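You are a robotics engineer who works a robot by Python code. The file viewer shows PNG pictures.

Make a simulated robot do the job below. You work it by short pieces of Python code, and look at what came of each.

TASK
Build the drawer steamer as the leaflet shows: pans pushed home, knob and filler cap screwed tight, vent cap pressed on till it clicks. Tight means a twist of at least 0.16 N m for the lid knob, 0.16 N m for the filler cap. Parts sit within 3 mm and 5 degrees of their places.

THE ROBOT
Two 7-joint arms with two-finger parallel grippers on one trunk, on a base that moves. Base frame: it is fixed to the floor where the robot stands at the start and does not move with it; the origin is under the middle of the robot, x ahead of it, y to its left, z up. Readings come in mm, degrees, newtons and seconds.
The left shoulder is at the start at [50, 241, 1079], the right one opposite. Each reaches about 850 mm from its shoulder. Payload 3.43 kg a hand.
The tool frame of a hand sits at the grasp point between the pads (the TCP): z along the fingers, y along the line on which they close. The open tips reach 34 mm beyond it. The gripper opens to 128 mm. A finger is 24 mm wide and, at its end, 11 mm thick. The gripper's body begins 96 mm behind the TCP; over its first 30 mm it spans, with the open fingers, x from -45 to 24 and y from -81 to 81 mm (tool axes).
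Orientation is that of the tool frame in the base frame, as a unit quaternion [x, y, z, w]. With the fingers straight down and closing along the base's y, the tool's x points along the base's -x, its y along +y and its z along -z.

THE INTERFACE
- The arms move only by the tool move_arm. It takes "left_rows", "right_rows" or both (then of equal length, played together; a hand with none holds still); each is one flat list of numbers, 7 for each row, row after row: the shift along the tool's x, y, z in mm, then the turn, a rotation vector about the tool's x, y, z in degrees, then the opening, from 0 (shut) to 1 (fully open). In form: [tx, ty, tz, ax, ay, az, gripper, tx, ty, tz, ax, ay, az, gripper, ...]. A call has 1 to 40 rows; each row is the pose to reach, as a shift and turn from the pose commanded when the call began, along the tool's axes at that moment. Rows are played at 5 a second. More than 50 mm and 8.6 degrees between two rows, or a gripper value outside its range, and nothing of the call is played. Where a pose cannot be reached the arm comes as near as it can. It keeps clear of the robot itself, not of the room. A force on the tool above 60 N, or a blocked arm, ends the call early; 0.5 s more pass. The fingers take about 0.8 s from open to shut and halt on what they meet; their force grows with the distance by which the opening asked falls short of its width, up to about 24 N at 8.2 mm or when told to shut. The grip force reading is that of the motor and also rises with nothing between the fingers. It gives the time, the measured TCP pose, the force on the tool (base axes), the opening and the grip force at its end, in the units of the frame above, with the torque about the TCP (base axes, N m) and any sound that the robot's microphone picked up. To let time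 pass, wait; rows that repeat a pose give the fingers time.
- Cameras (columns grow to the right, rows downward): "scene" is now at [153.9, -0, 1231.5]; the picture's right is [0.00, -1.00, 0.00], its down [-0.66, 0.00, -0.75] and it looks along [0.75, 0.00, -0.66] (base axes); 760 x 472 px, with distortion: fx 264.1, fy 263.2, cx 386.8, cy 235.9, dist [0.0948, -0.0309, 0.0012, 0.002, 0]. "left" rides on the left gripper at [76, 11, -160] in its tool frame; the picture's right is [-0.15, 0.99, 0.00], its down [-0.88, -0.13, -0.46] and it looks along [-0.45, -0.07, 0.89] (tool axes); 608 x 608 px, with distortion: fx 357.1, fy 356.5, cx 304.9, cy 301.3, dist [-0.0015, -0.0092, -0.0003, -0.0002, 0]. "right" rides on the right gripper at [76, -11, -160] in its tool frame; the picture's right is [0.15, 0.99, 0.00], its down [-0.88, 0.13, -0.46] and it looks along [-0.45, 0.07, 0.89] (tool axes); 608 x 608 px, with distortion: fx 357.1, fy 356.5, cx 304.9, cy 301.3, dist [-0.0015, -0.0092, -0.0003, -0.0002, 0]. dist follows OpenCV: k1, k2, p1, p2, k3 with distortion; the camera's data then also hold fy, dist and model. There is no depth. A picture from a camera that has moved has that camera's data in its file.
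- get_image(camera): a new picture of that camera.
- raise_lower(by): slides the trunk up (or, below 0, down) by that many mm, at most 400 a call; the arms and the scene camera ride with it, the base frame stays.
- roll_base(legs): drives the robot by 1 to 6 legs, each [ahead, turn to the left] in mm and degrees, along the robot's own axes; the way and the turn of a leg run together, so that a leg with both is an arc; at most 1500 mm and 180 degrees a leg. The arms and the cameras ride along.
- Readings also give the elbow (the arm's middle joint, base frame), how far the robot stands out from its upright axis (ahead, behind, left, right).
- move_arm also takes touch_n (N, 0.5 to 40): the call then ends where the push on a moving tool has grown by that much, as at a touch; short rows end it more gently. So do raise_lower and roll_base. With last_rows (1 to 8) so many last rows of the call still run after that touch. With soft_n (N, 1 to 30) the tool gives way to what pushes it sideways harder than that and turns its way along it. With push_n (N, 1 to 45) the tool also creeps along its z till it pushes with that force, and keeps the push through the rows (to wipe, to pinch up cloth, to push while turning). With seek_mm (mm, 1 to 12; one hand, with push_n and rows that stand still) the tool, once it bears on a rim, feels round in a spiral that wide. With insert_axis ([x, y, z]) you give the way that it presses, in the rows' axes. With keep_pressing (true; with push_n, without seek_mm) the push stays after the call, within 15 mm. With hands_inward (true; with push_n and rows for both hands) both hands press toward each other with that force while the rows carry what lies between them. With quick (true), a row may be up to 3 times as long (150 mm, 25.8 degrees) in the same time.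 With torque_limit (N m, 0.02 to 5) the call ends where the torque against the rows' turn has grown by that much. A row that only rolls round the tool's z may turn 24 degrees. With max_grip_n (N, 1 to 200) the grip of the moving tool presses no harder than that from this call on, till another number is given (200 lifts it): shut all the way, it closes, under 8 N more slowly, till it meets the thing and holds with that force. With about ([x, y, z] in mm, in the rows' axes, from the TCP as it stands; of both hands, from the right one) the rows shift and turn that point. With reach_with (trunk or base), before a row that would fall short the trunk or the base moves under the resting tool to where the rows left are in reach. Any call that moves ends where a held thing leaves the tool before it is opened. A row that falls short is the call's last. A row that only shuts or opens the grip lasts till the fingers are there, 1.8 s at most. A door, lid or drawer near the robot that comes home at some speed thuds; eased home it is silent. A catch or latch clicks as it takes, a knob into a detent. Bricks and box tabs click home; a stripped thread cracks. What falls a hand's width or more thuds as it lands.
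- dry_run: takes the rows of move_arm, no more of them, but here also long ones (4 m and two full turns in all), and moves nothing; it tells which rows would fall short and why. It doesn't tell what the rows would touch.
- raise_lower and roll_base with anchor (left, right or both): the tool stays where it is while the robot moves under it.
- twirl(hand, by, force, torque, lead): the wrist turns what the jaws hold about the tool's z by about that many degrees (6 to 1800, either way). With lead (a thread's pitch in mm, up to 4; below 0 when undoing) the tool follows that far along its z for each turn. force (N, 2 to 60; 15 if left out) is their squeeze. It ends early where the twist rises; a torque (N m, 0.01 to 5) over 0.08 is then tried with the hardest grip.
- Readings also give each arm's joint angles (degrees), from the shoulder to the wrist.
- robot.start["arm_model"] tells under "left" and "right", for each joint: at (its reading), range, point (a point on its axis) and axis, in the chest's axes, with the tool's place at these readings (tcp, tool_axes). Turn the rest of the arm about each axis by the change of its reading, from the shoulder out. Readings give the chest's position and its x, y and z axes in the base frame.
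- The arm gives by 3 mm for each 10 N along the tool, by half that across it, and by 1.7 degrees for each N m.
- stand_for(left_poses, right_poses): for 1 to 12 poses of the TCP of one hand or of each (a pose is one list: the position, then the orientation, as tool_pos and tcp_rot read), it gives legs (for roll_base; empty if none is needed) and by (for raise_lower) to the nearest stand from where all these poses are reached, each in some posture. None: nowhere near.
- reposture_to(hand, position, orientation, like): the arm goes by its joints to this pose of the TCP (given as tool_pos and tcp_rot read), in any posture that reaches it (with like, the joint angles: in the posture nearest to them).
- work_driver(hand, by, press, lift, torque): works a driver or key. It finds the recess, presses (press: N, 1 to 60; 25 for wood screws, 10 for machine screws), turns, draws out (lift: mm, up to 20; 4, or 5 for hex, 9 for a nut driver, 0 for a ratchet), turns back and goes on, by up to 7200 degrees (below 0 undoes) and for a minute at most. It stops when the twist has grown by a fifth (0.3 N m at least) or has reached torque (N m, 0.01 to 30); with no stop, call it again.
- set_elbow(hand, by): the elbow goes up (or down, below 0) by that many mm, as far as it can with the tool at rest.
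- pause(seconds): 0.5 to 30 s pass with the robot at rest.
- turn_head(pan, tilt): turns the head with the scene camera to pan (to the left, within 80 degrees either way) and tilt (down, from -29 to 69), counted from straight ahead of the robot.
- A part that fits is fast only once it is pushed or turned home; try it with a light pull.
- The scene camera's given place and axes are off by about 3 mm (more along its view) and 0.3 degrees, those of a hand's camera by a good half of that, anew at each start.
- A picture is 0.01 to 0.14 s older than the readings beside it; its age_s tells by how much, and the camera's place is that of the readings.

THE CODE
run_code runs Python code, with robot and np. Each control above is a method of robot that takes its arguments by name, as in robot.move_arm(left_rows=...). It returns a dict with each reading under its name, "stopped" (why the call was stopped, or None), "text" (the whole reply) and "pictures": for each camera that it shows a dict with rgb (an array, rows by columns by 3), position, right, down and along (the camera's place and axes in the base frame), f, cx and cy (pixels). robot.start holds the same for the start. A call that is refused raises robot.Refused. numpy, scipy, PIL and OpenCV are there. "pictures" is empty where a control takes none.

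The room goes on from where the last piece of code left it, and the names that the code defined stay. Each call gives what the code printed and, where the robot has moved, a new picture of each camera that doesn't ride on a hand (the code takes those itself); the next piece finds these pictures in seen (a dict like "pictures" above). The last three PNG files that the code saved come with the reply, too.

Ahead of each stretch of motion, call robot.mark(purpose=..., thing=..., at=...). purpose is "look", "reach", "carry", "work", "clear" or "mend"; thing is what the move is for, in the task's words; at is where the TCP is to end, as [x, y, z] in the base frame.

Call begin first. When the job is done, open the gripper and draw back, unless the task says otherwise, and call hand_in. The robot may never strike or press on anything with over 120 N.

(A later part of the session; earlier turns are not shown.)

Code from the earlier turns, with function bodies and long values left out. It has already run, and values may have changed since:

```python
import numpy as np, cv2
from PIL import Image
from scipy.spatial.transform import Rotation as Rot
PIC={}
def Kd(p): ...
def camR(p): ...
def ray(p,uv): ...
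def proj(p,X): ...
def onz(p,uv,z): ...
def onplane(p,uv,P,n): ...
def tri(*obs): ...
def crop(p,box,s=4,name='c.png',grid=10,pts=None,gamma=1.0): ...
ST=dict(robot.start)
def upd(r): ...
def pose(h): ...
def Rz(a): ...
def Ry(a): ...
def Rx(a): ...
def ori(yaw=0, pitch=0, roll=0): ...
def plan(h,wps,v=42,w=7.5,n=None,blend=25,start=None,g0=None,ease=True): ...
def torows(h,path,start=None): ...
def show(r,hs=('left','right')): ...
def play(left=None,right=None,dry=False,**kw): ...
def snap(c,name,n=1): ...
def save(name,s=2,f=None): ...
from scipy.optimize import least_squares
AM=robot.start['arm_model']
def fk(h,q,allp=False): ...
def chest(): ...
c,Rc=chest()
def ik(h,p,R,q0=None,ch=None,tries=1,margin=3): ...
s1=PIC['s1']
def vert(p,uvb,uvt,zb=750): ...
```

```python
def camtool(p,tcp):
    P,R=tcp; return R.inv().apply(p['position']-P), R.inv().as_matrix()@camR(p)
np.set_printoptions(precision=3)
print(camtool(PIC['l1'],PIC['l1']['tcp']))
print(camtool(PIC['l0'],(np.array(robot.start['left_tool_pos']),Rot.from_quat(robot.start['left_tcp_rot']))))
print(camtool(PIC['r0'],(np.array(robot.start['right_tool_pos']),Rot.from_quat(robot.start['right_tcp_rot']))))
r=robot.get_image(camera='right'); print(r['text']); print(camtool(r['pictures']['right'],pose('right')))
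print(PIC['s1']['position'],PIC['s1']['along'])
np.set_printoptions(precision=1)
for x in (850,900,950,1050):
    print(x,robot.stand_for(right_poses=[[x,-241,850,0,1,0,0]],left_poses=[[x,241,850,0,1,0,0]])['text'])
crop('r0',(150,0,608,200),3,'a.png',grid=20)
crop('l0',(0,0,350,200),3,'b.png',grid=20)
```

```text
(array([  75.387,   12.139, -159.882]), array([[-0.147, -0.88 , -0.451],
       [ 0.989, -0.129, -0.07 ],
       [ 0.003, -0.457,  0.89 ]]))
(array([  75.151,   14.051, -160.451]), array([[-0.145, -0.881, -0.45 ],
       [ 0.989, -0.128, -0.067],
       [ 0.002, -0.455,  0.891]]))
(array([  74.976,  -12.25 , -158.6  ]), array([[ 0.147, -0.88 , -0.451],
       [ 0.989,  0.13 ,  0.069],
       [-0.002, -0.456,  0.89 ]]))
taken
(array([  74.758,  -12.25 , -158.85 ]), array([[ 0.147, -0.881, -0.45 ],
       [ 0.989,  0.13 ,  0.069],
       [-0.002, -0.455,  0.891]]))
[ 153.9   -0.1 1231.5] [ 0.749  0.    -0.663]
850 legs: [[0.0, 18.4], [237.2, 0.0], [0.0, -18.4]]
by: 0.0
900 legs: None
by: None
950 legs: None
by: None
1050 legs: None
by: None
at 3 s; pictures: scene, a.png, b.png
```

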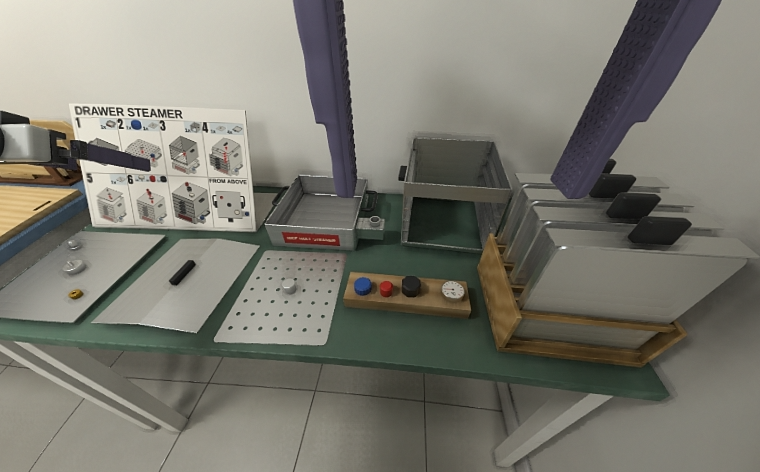

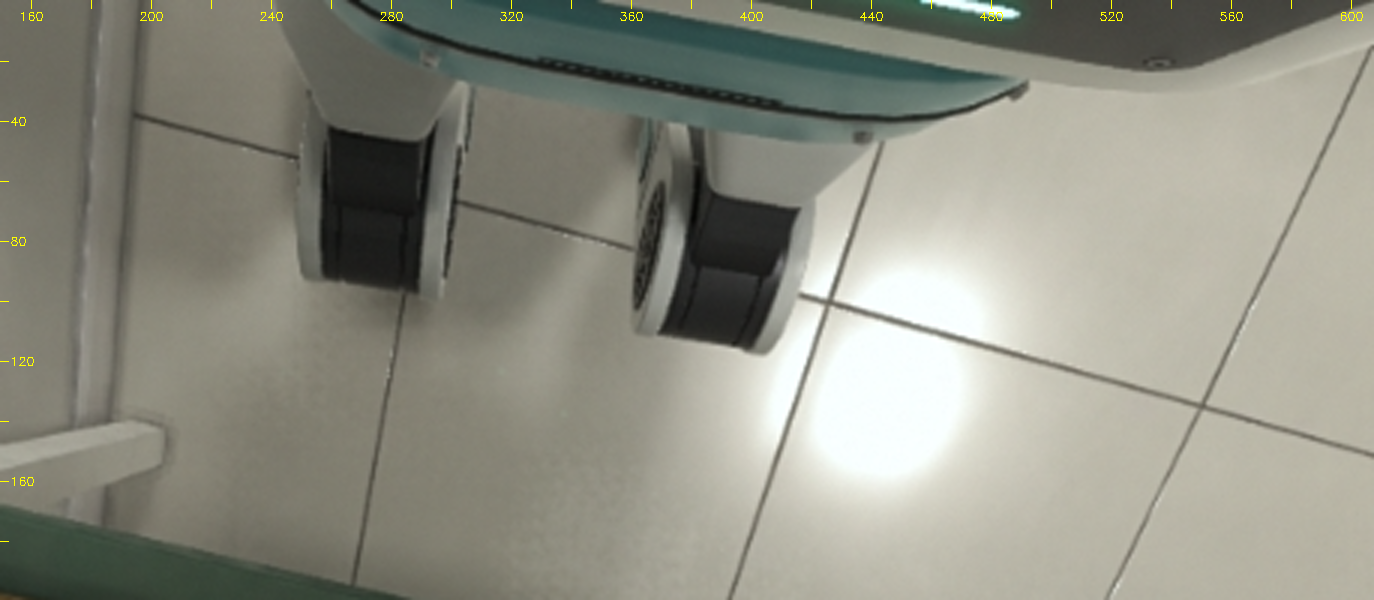

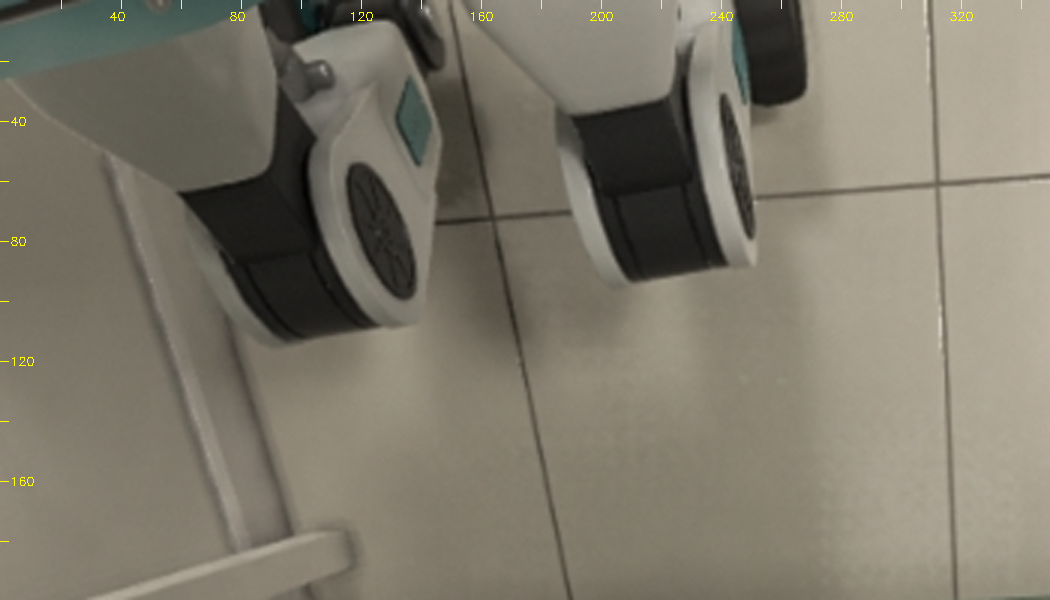

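```python
r0=PIC['r0'];l0=PIC['l0']
for uv in [(196,5),(193,60),(188,130),(187,170)]: print('r0 floor/skirting',onz(r0,uv,0))
for uv in [(52,52),(85,140),(100,190)]: print('l0',onz(l0,uv,0))
for uv in [(497,385),(505,420),(522,468)]: print('s',onz(s1,uv,0))
print('knee',tri(('r0',(298,97)),('l0',(137,106))),tri(('r0',(407,117)),('l0',(252,87))))
print('teal screw',tri(('r0',(437,45)),('l0',(53,1))))
print('table back',onz(s1,(392,194),750),onz(s1,(265,186),750))
snap('right','r0',6)
crop('r0',(200,220,520,410),5,'a.png',grid=10)
crop('l0',(180,190,520,400),5,'b.png',grid=10)
crop('s1',(205,245,480,350),6,'c.png',grid=10)
```

```text
r0 floor/skirting [ -26.6 -415.4    0. ]
r0 floor/skirting [ 114.  -422.8    0. ]
r0 floor/skirting [ 317.3 -438.2    0. ]
r0 floor/skirting [ 447.4 -441.9    0. ]
l0 [ -22.6 -435.     0. ]
l0 [ 223.8 -435.7    0. ]
l0 [ 383.6 -450.3    0. ]
s [ 600.3 -460.7    0. ]
s [ 480.5 -450.7    0. ]
s [ 346.5 -460.1    0. ]
knee (array([186. , -75.5, 381.6]), [1.8, 1.8]) (array([188.7, 185.9, 386.8]), [1.0, 1.0])
teal screw (array([135.9,  76.4, 872.1]), [0.5, 0.5])
table back [910.1 -17.4 750. ] [956.7 417.  750. ]
at 3 s; pictures: a.png, b.png, c.png
```

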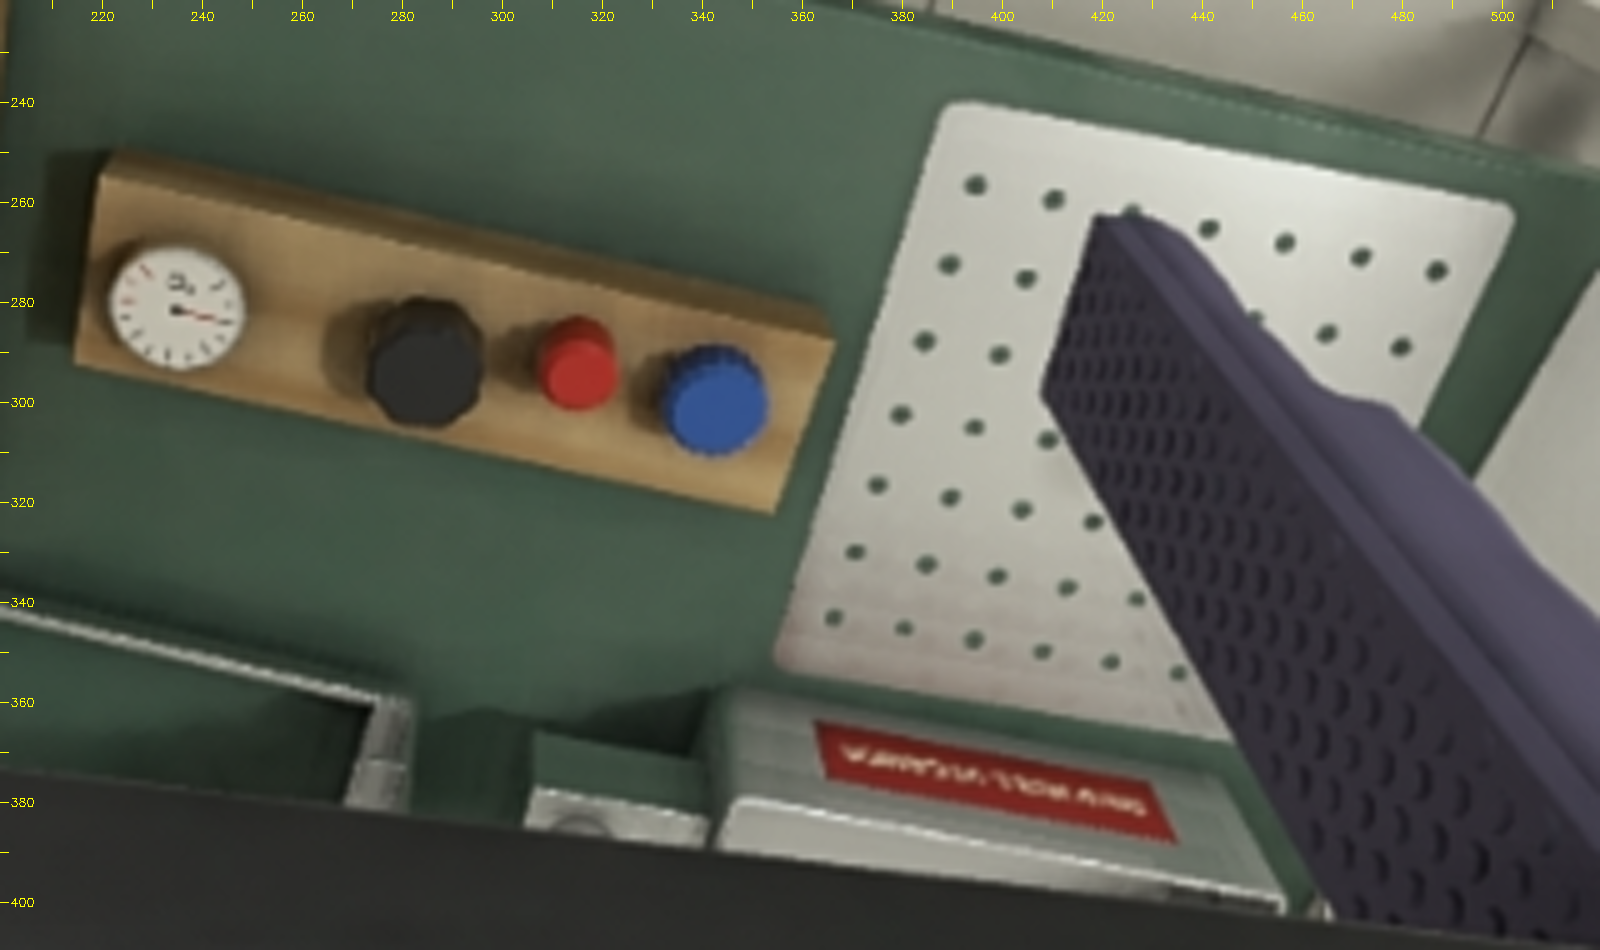

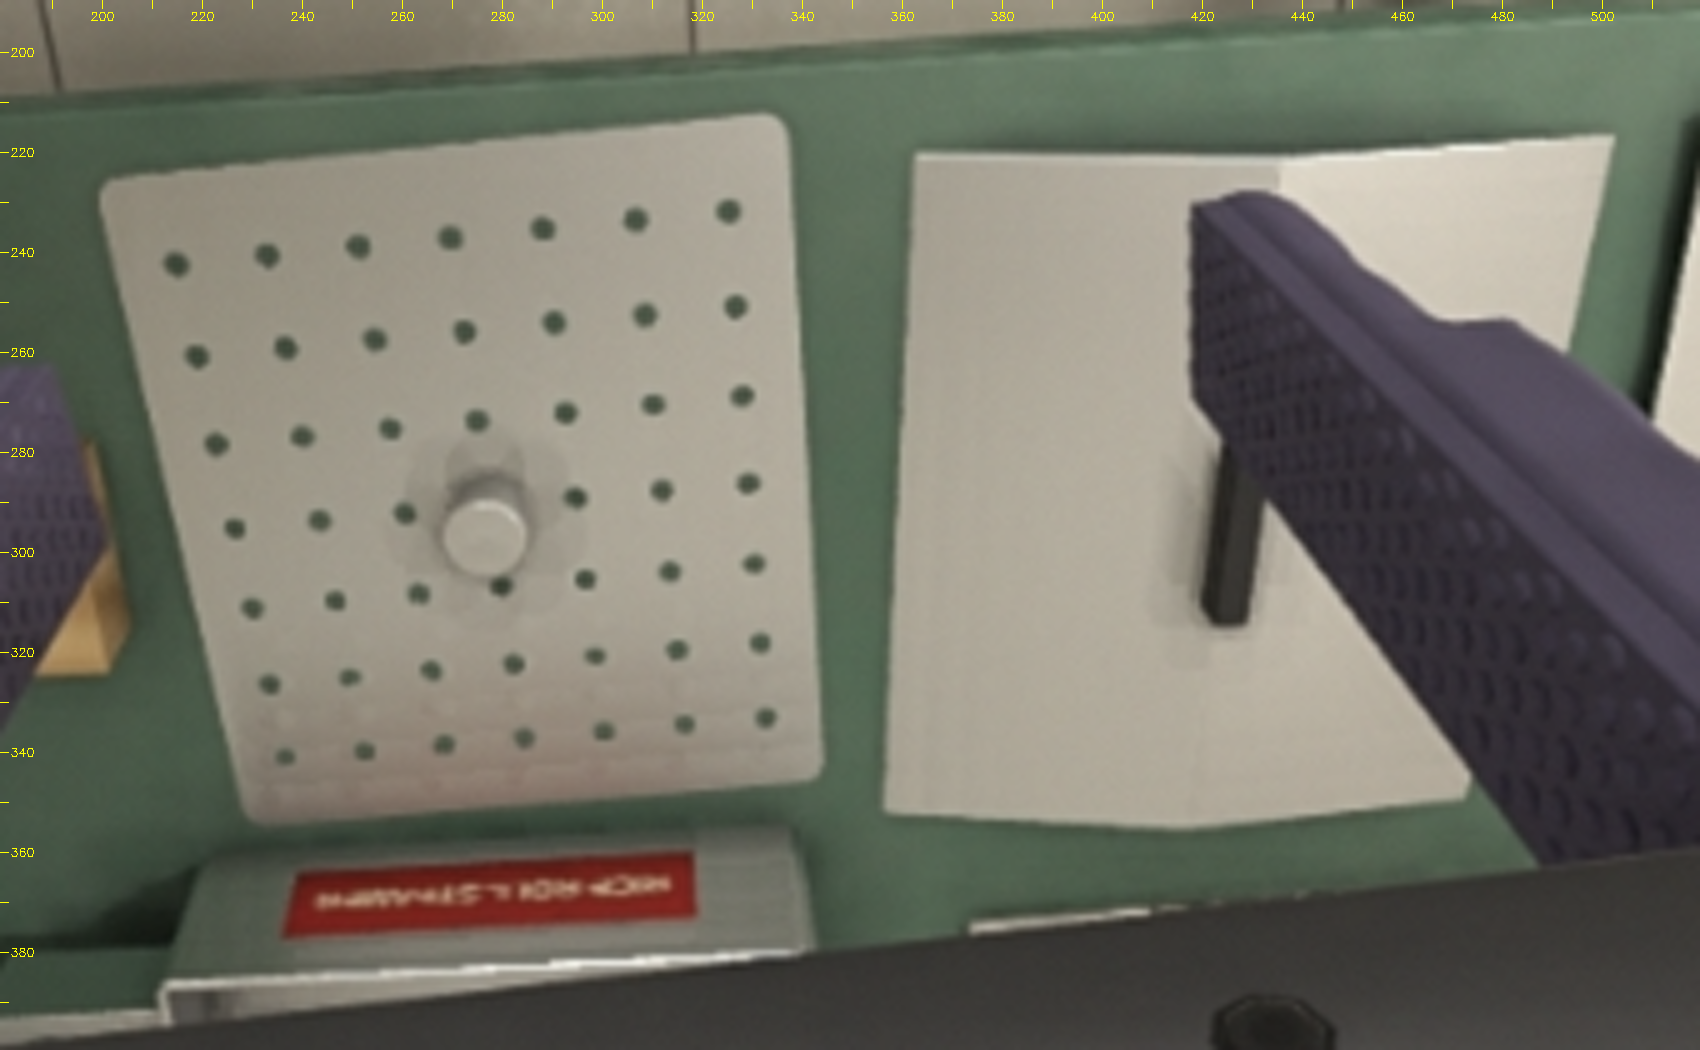

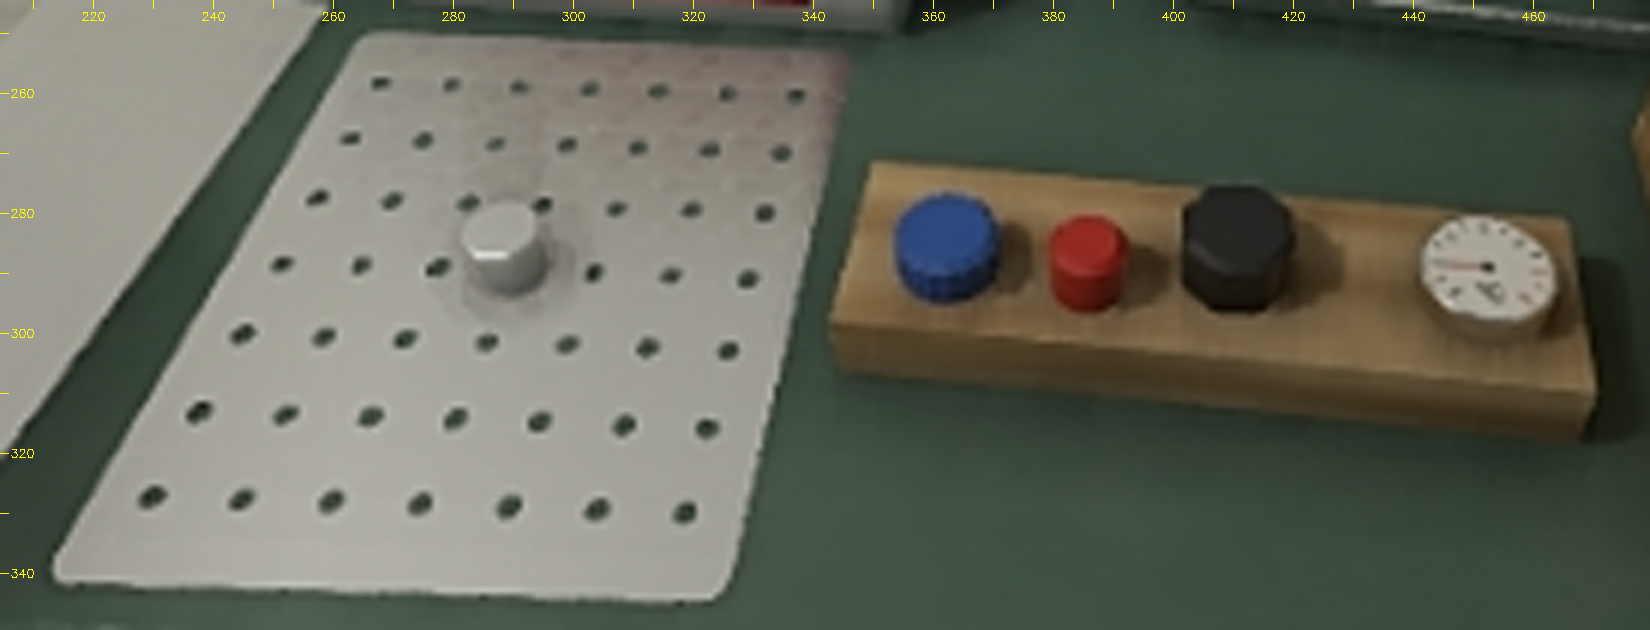

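```python
def P7(p,R): return [float(x) for x in list(p)+list(R.as_quat())]
for uv in [(667,220),(637,196),(614,176),(597,160)]: print(onz(s1,uv,1040))
for uv in [(555,245.5),(539.5,219.5),(528,199),(519,182)]: print(onz(s1,uv,1000))
pk=[P7([x,-315,z],ori(-5,0,90)) for x in(405,560) for z in(1030,1130)]
ins=[P7([x,y,z],ori(-5,90,90)) for x,y in((360,215),(620,193)) for z in(850,955)]
for roll in(90,-90):
    pk=[P7([x,-315,z],ori(-5,0,roll)) for x in(405,560) for z in(1030,1130)]
    ins=[P7([x,y,z],ori(-5,90,roll)) for x,y in((360,215),(620,193)) for z in(850,955)]
    print(roll,'R all',robot.stand_for(right_poses=pk+ins)['text'])
    print(roll,'R ins',robot.stand_for(right_poses=ins)['text'])
    print(roll,'R pk',robot.stand_for(right_poses=pk)['text'])
    print(roll,'L all',robot.stand_for(left_poses=pk+ins)['text'])
    print(roll,'L ins',robot.stand_for(left_poses=ins)['text'])
r=robot.dry_run(right_rows=[-100,50,200,0,0,0,1]); print(r.keys(), r['text'])
```

```text
[ 397.1 -306.7 1040. ]
[ 445.1 -307.9 1040. ]
[ 495.2 -311.6 1040. ]
[ 544.2 -317.1 1040. ]
[ 397.8 -206.8 1000. ]
[ 449.9 -210.6 1000. ]
[ 500.7 -215.  1000. ]
[ 551.6 -220.1 1000. ]
90 R all legs: [[0.0, -90.0], [75.0, 0.0], [0.0, 150.0]]
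by: -100.0
90 R ins legs: [[0.0, -63.4], [-167.7, 0.0], [0.0, 78.4]]
by: -200.0
90 R pk legs: [[75.0, 0.0]]
by: 100.0
90 L all legs: None
by: None
90 L ins legs: []
by: 100.0
-90 R all legs: [[-75.0, 0.0], [0.0, 60.0]]
by: 100.0
-90 R ins legs: [[0.0, -71.6], [-237.2, 0.0], [0.0, 71.6]]
by: -100.0
-90 R pk legs: [[75.0, 0.0]]
by: 100.0
-90 L all legs: [[0.0, -45.0], [106.1, 0.0], [0.0, 15.0]]
by: 100.0
-90 L ins legs: []
by: 100.0
dict_keys(['stopped', 'text', 'every row is in reach', 'pictures']) every row is in reach
at 3 s; pictures: scene
```

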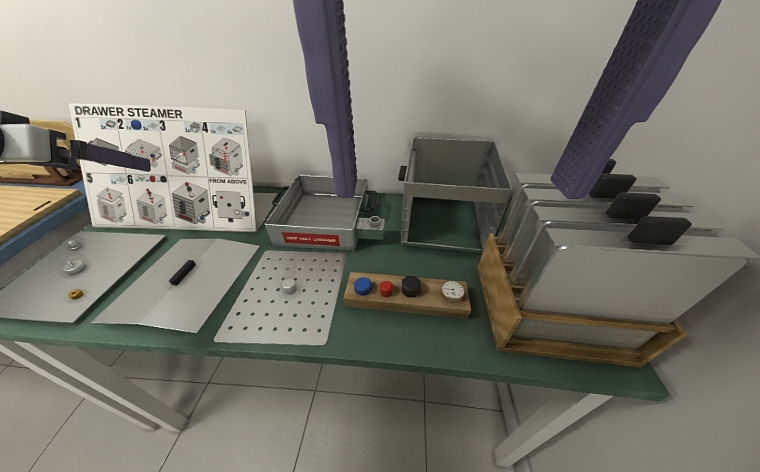

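```python
def jac(h,q):
    m=AM[h]; R=np.eye(3); t=np.zeros(3); pts=[];axs=[]
    for i in range(7):
        p=np.array(m['point'][i]); a=np.array(m['axis'][i]); a=a/np.linalg.norm(a)
        pts.append(R@p+t); axs.append(R@a)
        Ri=cv2.Rodrigues(a*np.radians(q[i]-m['at'][i]))[0]
        t=R@(p-Ri@p)+t; R=R@Ri
    P=R@np.array(m['tcp'])+t; Rt=R@np.array(m['tool_axes']).T
    J=np.array([np.r_[np.cross(a,P-p),200*a] for p,a in zip(pts,axs)]).T
    return P,Rt,J,np.array(pts)
def follow(h,path,q=None,ch=None,k=0.0,verbose=True,every=1):
    c,Rc=ch or chest(); q=np.array(ST[h+'_joint angles'] if q is None else q,float); rg=np.array(AM[h]['range']); mid=rg.mean(1); out=[]
    for i,(p,R,g) in enumerate(path):
        pl=Rc.T@(np.array(p)-c); Rl=Rc.T@R.as_matrix()
        for it in range(25):
            P,Rt,J,pts=jac(h,q); e=np.r_[pl-P,200*cv2.Rodrigues(Rl@Rt.T)[0].ravel()]
            if np.linalg.norm(e)<0.05: break
            e=e*min(1,15/np.linalg.norm(e)); W=np.ones(7)
            for rep in range(3):
                Jw=J*W; Jp=Jw.T@np.linalg.inv(Jw@Jw.T+25*np.eye(6)); dq=np.degrees(W*(Jp@e))
                bad=((q+dq<rg[:,0])|(q+dq>rg[:,1]))
                if not bad.any(): break
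                W[bad]=0
            q=np.clip(q+dq,rg[:,0],rg[:,1])
        out.append((q.copy(),c+Rc@pts[3],np.linalg.norm(e)))
        if verbose and (i%every==0 or i==len(path)-1): print(i,np.round(p),'q',q.round(),'elbow',out[-1][1].round(),'err',round(out[-1][2],1))
    return out
st0=(np.array(robot.start['left_tool_pos']),Rot.from_quat(robot.start['left_tcp_rot']))
o=follow('left',plan('left',[([635,550,995],ori(0,53))],start=st0),q=robot.start['left_joint angles'],every=5)
print(ST['left_joint angles'],ST['left_elbow'])
for roll in (90,-90,0):
    print('right to cap',roll)
    o=follow('right',plan('right',[([478,45,900],ori(0,0,roll)),([478,45,815])*0 or ([478,45,815],None)]),every=6)
print('left to plate')
o=follow('left',plan('left',[([511,210,900],ori(-2,0,0)),([511,210,790],None)]),every=6)
```

```text
0 [ 350.  284. 1121.] q [-11. 133.  42. 104. 137. -98.  39.] elbow [ 106.  458. 1294.] err 0.0
5 [ 489.  414. 1060.] q [-16. 116.  33. 100. 107. -75.  24.] elbow [ 106.  516. 1214.] err 0.0
10 [628. 543. 998.] q [-42. 111.  36.  78. 106. -34.   1.] elbow [ 143.  527. 1160.] err 0.0
11 [635. 550. 995.] q [-44. 111.  37.  76. 109. -32.  -2.] elbow [ 147.  526. 1157.] err 0.0
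[-43.0, 111.2, 35.7, 76.1, 108.8, -32.2, -2.2] [144.2, 524.6, 1155.6]
right to cap 90
0 [ 305.  -41. 1174.] q [129.  16. -72.  89. -49. 114. -90.] elbow [ 282. -308. 1273.] err 0.0
6 [ 390.    1. 1039.] q [120.  12. -90.  89. -60.  96. -56.] elbow [ 315. -287. 1234.] err 0.0
12 [476.  44. 896.] q [ 108.    1. -106.   73.  -68.   81.  -23.] elbow [ 346. -225. 1170.] err 0.0
15 [478.  45. 815.] q [ 101.   -1. -111.   72.  -73.   74.  -21.] elbow [ 355. -218. 1129.] err 0.0
right to cap -90
0 [ 305.  -41. 1174.] q [128.  16. -71.  89. -50. 115. -93.] elbow [ 284. -307. 1271.] err 0.0
6 [ 390.    1. 1039.] q [ 108.   11.  -75.   89.  -71.  107. -141.] elbow [ 341. -280. 1180.] err 0.0
12 [476.  44. 897.] q [  98.   20.  -94.   83.  -81.   89. -172.] elbow [ 349. -318. 1052.] err 15.0
15 [478.  45. 815.] q [  93.   22.  -96.   87.  -97.   85. -172.] elbow [ 341. -328. 1140.] err 15.0
right to cap 0
0 [ 307.  -40. 1170.] q [128.  16. -72.  89. -50. 114. -91.] elbow [ 284. -307. 1271.] err 0.0
6 [433.  23. 971.] q [ 107.    8.  -88.   83.  -74.   96. -103.] elbow [ 346. -263. 1170.] err 0.0
11 [478.  45. 815.] q [  92.    1.  -99.   72.  -85.   83. -110.] elbow [ 360. -229. 1088.] err 0.0
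left to plate
0 [629. 544. 992.] q [-42. 112.  34.  78. 107. -33.   1.] elbow [ 145.  526. 1161.] err 0.0
6 [554. 331. 933.] q [-42. 136.  33.  94. 113. -56.  31.] elbow [ 215.  450. 1239.] err 0.0
12 [511. 210. 799.] q [-65. 147.  45.  93. 112. -58.  44.] elbow [ 297.  400. 1180.] err 13.9
13 [511. 210. 790.] q [-65. 147.  44.  94. 112. -56.  44.] elbow [ 297.  400. 1179.] err 15.0
at 3 s; pictures: none, as the robot has not moved
```

```python
c,Rc=chest()
q0=np.array(ST['left_joint angles'])
for tgt,R in (([500,215,930],ori(-2,0,0)),([500,215,930],ori(-2,0,90)),([500,215,930],ori(-2,0,-90))):
  for like in ([85,35,-85,95,95,-80,70],[60,45,-60,95,70,-80,70]):
    e,q=ik('left',tgt,R,like)[0]; print('sol',round(e,2),q.round())
    for t in np.linspace(0,1,6):
        P,Rt,pts=fk('left',q0+(q-q0)*t,True); print('   ',round(t,1),(c+P).round(),'z axis',Rt[:,2].round(2)*100,'elbow',(c+pts[3]).round())
print(robot.dry_run(left_rows=torows('left',plan('left',[([511,210,900],ori(-2,0,0)),([511,210,790],None)])))['text'])
```

```text
sol 0.0 [104.  41. -94.  90. 100. -95.  47.]
    0.0 [632. 551. 994.] z axis [ 80.   0. -60.] elbow [ 145.  526. 1158.]
    0.2 [533. 620. 933.] z axis [ 69.   0. -73.] elbow [  78.  549. 1115.]
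    0.4 [506. 541. 846.] z axis [ 55. -26. -79.] elbow [  79.  549. 1042.]
    0.6 [522. 381. 825.] z axis [ 32. -51. -80.] elbow [ 147.  526. 1001.]
    0.8 [517. 248. 864.] z axis [  5. -45. -89.] elbow [ 238.  484. 1033.]
    1.0 [500. 215. 930.] z axis [  -0.   -0. -100.] elbow [ 291.  429. 1136.]
sol 0.0 [  87.   39.  -70.   90.   88. -108.   48.]
    0.0 [632. 551. 994.] z axis [ 80.   0. -60.] elbow [ 145.  526. 1158.]
    0.2 [530. 620. 933.] z axis [ 67.   1. -74.] elbow [  80.  549. 1113.]
    0.4 [492. 556. 847.] z axis [ 51. -21. -83.] elbow [  76.  549. 1039.]
    0.6 [502. 414. 817.] z axis [ 28. -44. -85.] elbow [136. 525. 986.]
    0.8 [508. 281. 854.] z axis [  4. -40. -92.] elbow [228. 482. 996.]
    1.0 [500. 215. 930.] z axis [  -0.   -0. -100.] elbow [ 302.  422. 1074.]
sol 0.0 [101.  41. -90.  90.  98. -97. -42.]
    0.0 [632. 551. 994.] z axis [ 80.   0. -60.] elbow [ 145.  526. 1158.]
    0.2 [533. 620. 933.] z axis [ 69.   0. -73.] elbow [  79.  549. 1115.]
    0.4 [504. 544. 847.] z axis [ 55. -25. -80.] elbow [  79.  549. 1042.]
    0.6 [519. 387. 824.] z axis [ 31. -50. -81.] elbow [ 145.  526. 1000.]
    0.8 [516. 253. 863.] z axis [  5. -44. -90.] elbow [ 236.  485. 1028.]
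    1.0 [500. 215. 930.] z axis [  -0.   -0. -100.] elbow [ 293.  429. 1126.]
sol 0.0 [  89.   39.  -73.   90.   89. -106.  -42.]
    0.0 [632. 551. 994.] z axis [ 80.   0. -60.] elbow [ 145.  526. 1158.]
    0.2 [531. 620. 933.] z axis [ 67.   1. -74.] elbow [  80.  549. 1113.]
    0.4 [494. 555. 847.] z axis [ 52. -22. -83.] elbow [  76.  549. 1040.]
    0.6 [505. 411. 818.] z axis [ 29. -45. -85.] elbow [137. 526. 989.]
    0.8 [509. 277. 855.] z axis [  4. -40. -91.] elbow [ 229.  483. 1001.]
    1.0 [500. 215. 930.] z axis [  -0.   -0. -100.] elbow [ 301.  424. 1082.]
sol 0.0 [107.  40. -98.  90. 103. -93. 137.]
    0.0 [632. 551. 994.] z axis [ 80.   0. -60.] elbow [ 145.  526. 1158.]
    0.2 [533. 620. 932.] z axis [ 69.  -0. -72.] elbow [  78.  549. 1114.]
    0.4 [508. 537. 845.] z axis [ 56. -27. -78.] elbow [  80.  549. 1042.]
    0.6 [526. 373. 826.] z axis [ 32. -52. -79.] elbow [ 150.  526. 1003.]
    0.8 [518. 240. 866.] z axis [  5. -46. -89.] elbow [ 240.  483. 1040.]
    1.0 [500. 215. 930.] z axis [  -0.   -0. -100.] elbow [ 288.  428. 1147.]
sol 0.0 [  87.   39.  -70.   90.   88. -108.  138.]
    0.0 [632. 551. 994.] z axis [ 80.   0. -60.] elbow [ 145.  526. 1158.]
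    0.2 [530. 620. 933.] z axis [ 67.   1. -74.] elbow [  80.  549. 1113.]
    0.4 [492. 556. 847.] z axis [ 51. -21. -83.] elbow [  76.  549. 1039.]
    0.6 [502. 415. 816.] z axis [ 28. -44. -85.] elbow [136. 525. 986.]
    0.8 [508. 281. 854.] z axis [  4. -40. -92.] elbow [228. 481. 995.]
    1.0 [500. 215. 930.] z axis [  -0.   -0. -100.] elbow [ 302.  422. 1073.]
left hand would fall short: row 12, 13, 14 (row 12: joint 1, 2 at its end (1 is at the shoulder); short by 10.0 mm and 0.0 degrees; another posture of the arm reaches the last pose; with reach_with the robot looks for a place from which the rows are in reach)
at 3 s; pictures: scene
```

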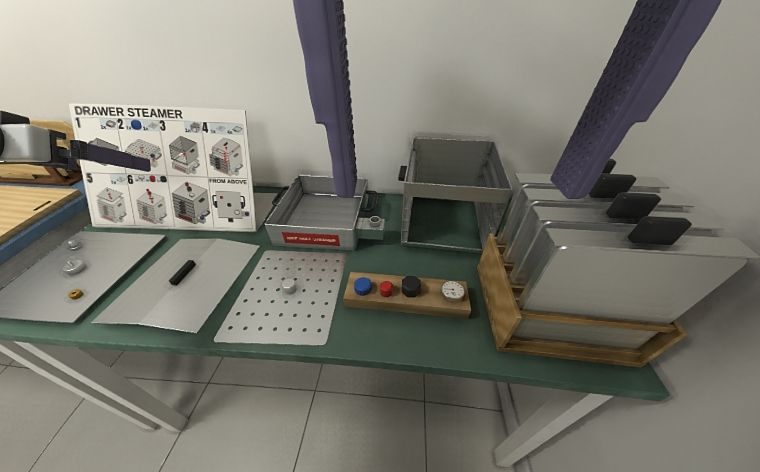

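```python
tgt=[560,205,985];R=ori(-2,24)
e,q=ik('left',tgt,R,[100,35,-92,90,100,-70,50])[0]; print(e,q)
for t in np.linspace(0,1,6):
    P,Rt,pts=fk('left',q0+(q-q0)*t,True); print('   ',round(t,1),(c+P).round())
robot.mark(purpose='reach',thing='perforated plate',at=tgt)
try:
    r=upd(robot.reposture_to(hand='left',position=tgt,orientation=[float(x) for x in R.as_quat()],like=[float(x) for x in q])); show(r); print(ST['left_elbow'])
    snap('left','l2',5); save('l2',2)
except robot.Refused as ex: print('refused',ex)
```

```text
2.9413589554650746e-05 [110.6  43.  -95.8  97.2  87.  -81.7  52.6]
    0.0 [632. 551. 994.]
    0.2 [543. 618. 949.]
    0.4 [529. 547. 876.]
    0.6 [561. 391. 865.]
    0.8 [570. 251. 913.]
    1.0 [560. 205. 985.]
stopped: None t 8.3 base [1.5, -0.1, -0.1] chest [0.4, 0.2, 1080.3]
left tool_pos=[560.4, 205.0, 984.7] tcp_rot=[0.017, 0.978, -0.003, 0.209] wrist_force=[0.0, -1.0, 0.2] torque=[0.0, 0.01, 0.01] gripper_width=128.0 finger_force=0.0 joint angles=[107.0, 43.5, -91.2, 97.6, 84.6, -84.0, 52.7]
right tool_pos=[301.6, -42.8, 1179.2] tcp_rot=[0.001, 1.0, 0.0, 0.0] wrist_force=[0.1, -0.2, -0.7] torque=[-0.02, -0.01, 0.0] gripper_width=127.9 finger_force=0.0 joint angles=[129.2, 16.1, -71.7, 89.0, -48.7, 114.7, -91.2]
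[279.7, 440.1, 1149.3]
at 8 s; pictures: scene, l2.png
```

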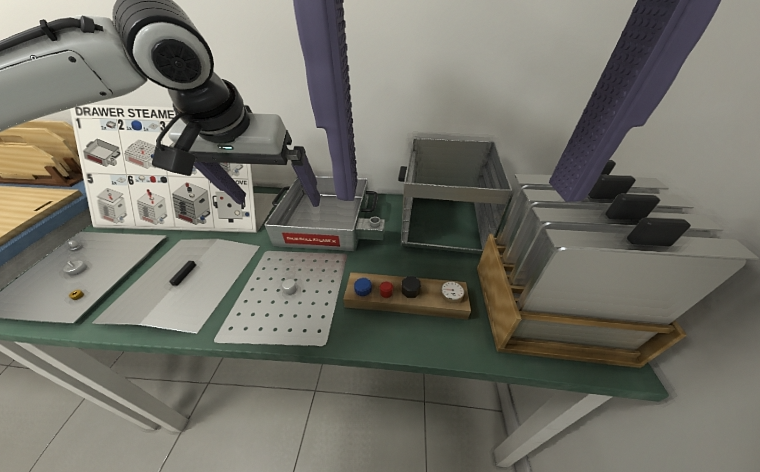

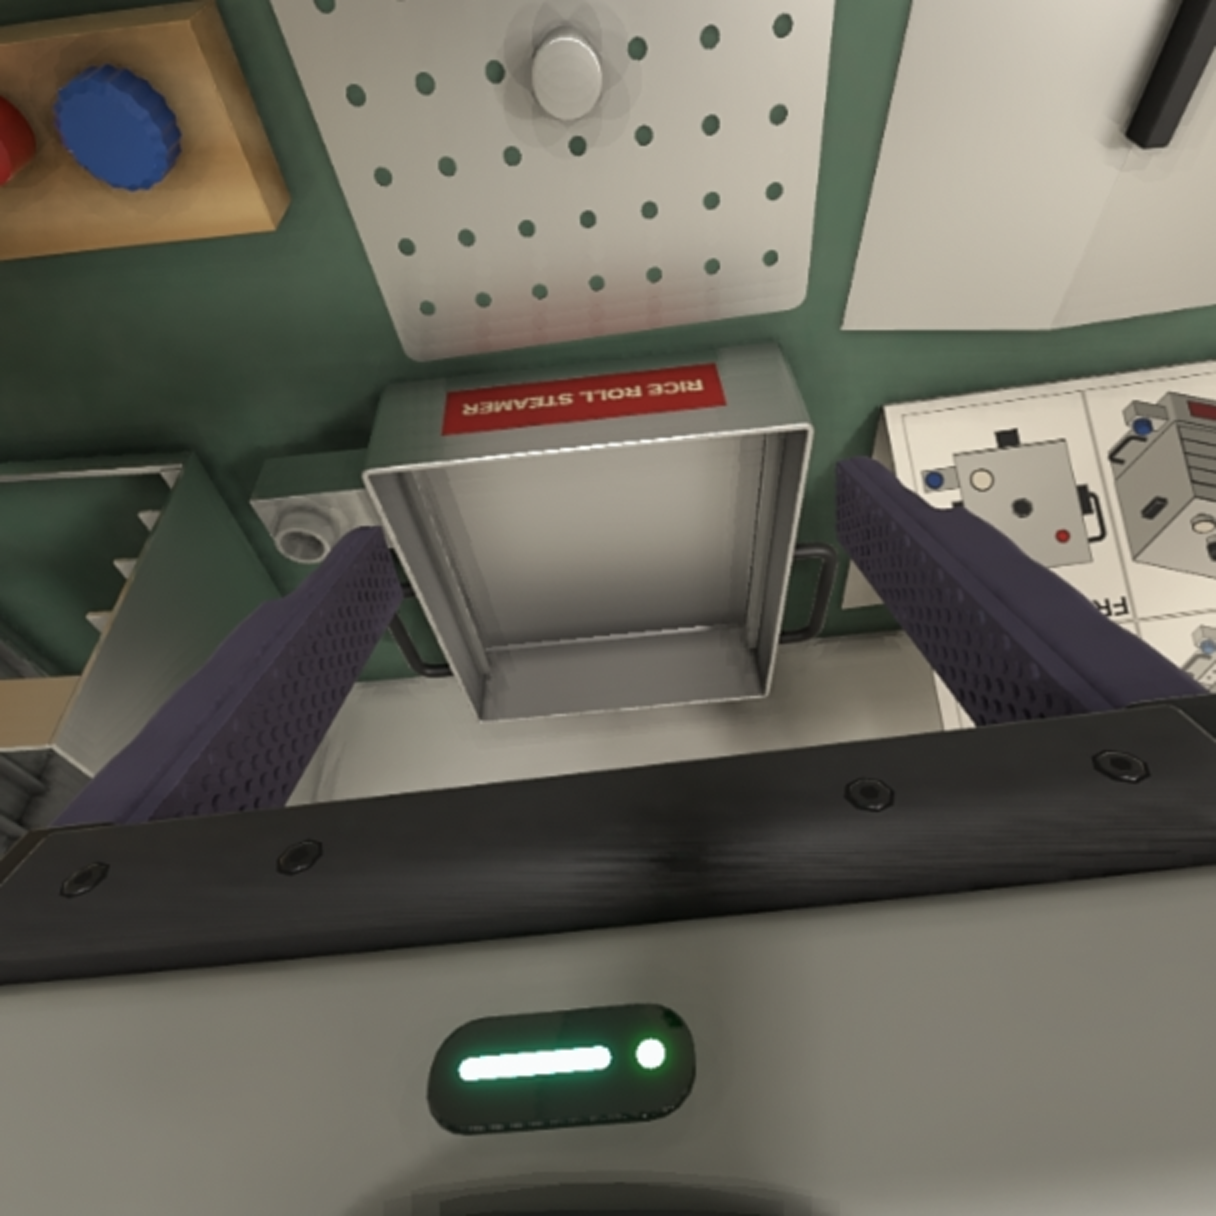

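```python
snap('scene','s2',8)
def blobs(p,rmin=3,rmax=400):
    g=p['rgb'].astype(np.float32)[:,:,0]
    bg=cv2.morphologyEx(g,cv2.MORPH_CLOSE,cv2.getStructuringElement(cv2.MORPH_ELLIPSE,(p.get('k',15),)*2))
    d=(bg-g)/np.maximum(bg,1)*(bg>80)
    n,lab,st,cen=cv2.connectedComponentsWithStats((d>0.25).astype(np.uint8)); out=[]
    for i in range(1,n):
        x,y,w,h,a=st[i]
        if rmin<=a<=rmax and 0.4<w/h<2.5 and a>0.5*w*h and x>1 and y>1:
            m=cv2.dilate((lab==i).astype(np.uint8),np.ones((3,3)))>0; ys,xs=np.nonzero(m); wt=np.clip(d[m]-0.1,0,None)
            out.append([(xs*wt).sum()/wt.sum(),(ys*wt).sum()/wt.sum()])
    return np.array(out)
IJ=np.array([(i,j) for i in range(-3,4) for j in range(-3,4) if (i,j)!=(0,0)],float)
def holes_by_h(p,corn,ij):
    K,d=Kd(p); B=blobs(p); Bn=cv2.undistortPoints(B[:,None],K,d,P=K)[:,0]
    H,_=cv2.findHomography(np.array(ij,float),cv2.undistortPoints(np.array(corn,float)[:,None],K,d,P=K)[:,0]); 
    for it in range(2):
        pr=cv2.perspectiveTransform(IJ[:,None],H)[:,0]; D=np.linalg.norm(pr[:,None]-Bn[None],axis=2); k=D.argmin(1); ok=D.min(1)<(3 if it==0 else 0.6)
        H,_=cv2.findHomography(IJ[ok],Bn[k[ok]],cv2.LMEDS)
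    return IJ[ok],B[k[ok]]
# i along +x, j along +y
HO={}
HO['s1']=holes_by_h(PIC['s1'],[(230,327),(318.5,330),(337,260.5),(268,258.3)],[(-3,3),(-3,-3),(3,-3),(3,3)])
HO['s2']=holes_by_h(PIC['s2'],[(230,327),(318.5,330),(337,260.5),(268,258.3)],[(-3,3),(-3,-3),(3,-3),(3,3)])
HO['l0']=holes_by_h(PIC['l0'],[(325.3,231.8),(215,242.3),(236.6,341),(332.6,333)],[(-3,3),(-3,-3),(3,-3),(3,3)])
HO['r0']=holes_by_h(PIC['r0'],[(486.8,273.7),(394.7,256.6),(366.3,343),(421.7,352)],[(-3,3),(-3,-3),(3,-3),(3,1)])
PIC['l2']['k']=21
HO['l2']=holes_by_h(PIC['l2'],[(391,12),(177.5,47),(213.5,154),(385,128.5)],[(0,3),(0,-3),(3,-3),(3,3)])
for k,(ij,uv) in HO.items():
    X=np.array([onz(PIC[k],u,752) for u in uv]); A=np.c_[np.ones(len(ij)),ij]; co=np.linalg.lstsq(A,X[:,:2],rcond=None)[0]
    print(k,len(ij),co.round(2).tolist(),np.abs(A@co-X[:,:2]).max().round(2))
crop('l2',(110,160,430,370),5,'a.png')
crop('l2',(0,0,330,150),5,'b.png')
```

```text
s1 48 [[516.62, 211.99], [30.38, -1.5], [1.54, 28.36]] 0.51
s2 48 [[516.51, 211.95], [30.39, -1.49], [1.58, 28.36]] 0.63
l0 48 [[510.81, 209.7], [30.44, -1.41], [1.28, 28.46]] 0.49
r0 30 [[510.47, 212.33], [30.47, -1.41], [1.31, 28.47]] 0.29
l2 27 [[509.25, 211.15], [30.78, -1.46], [1.32, 28.78]] 0.22
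at 8 s; pictures: a.png, b.png
```

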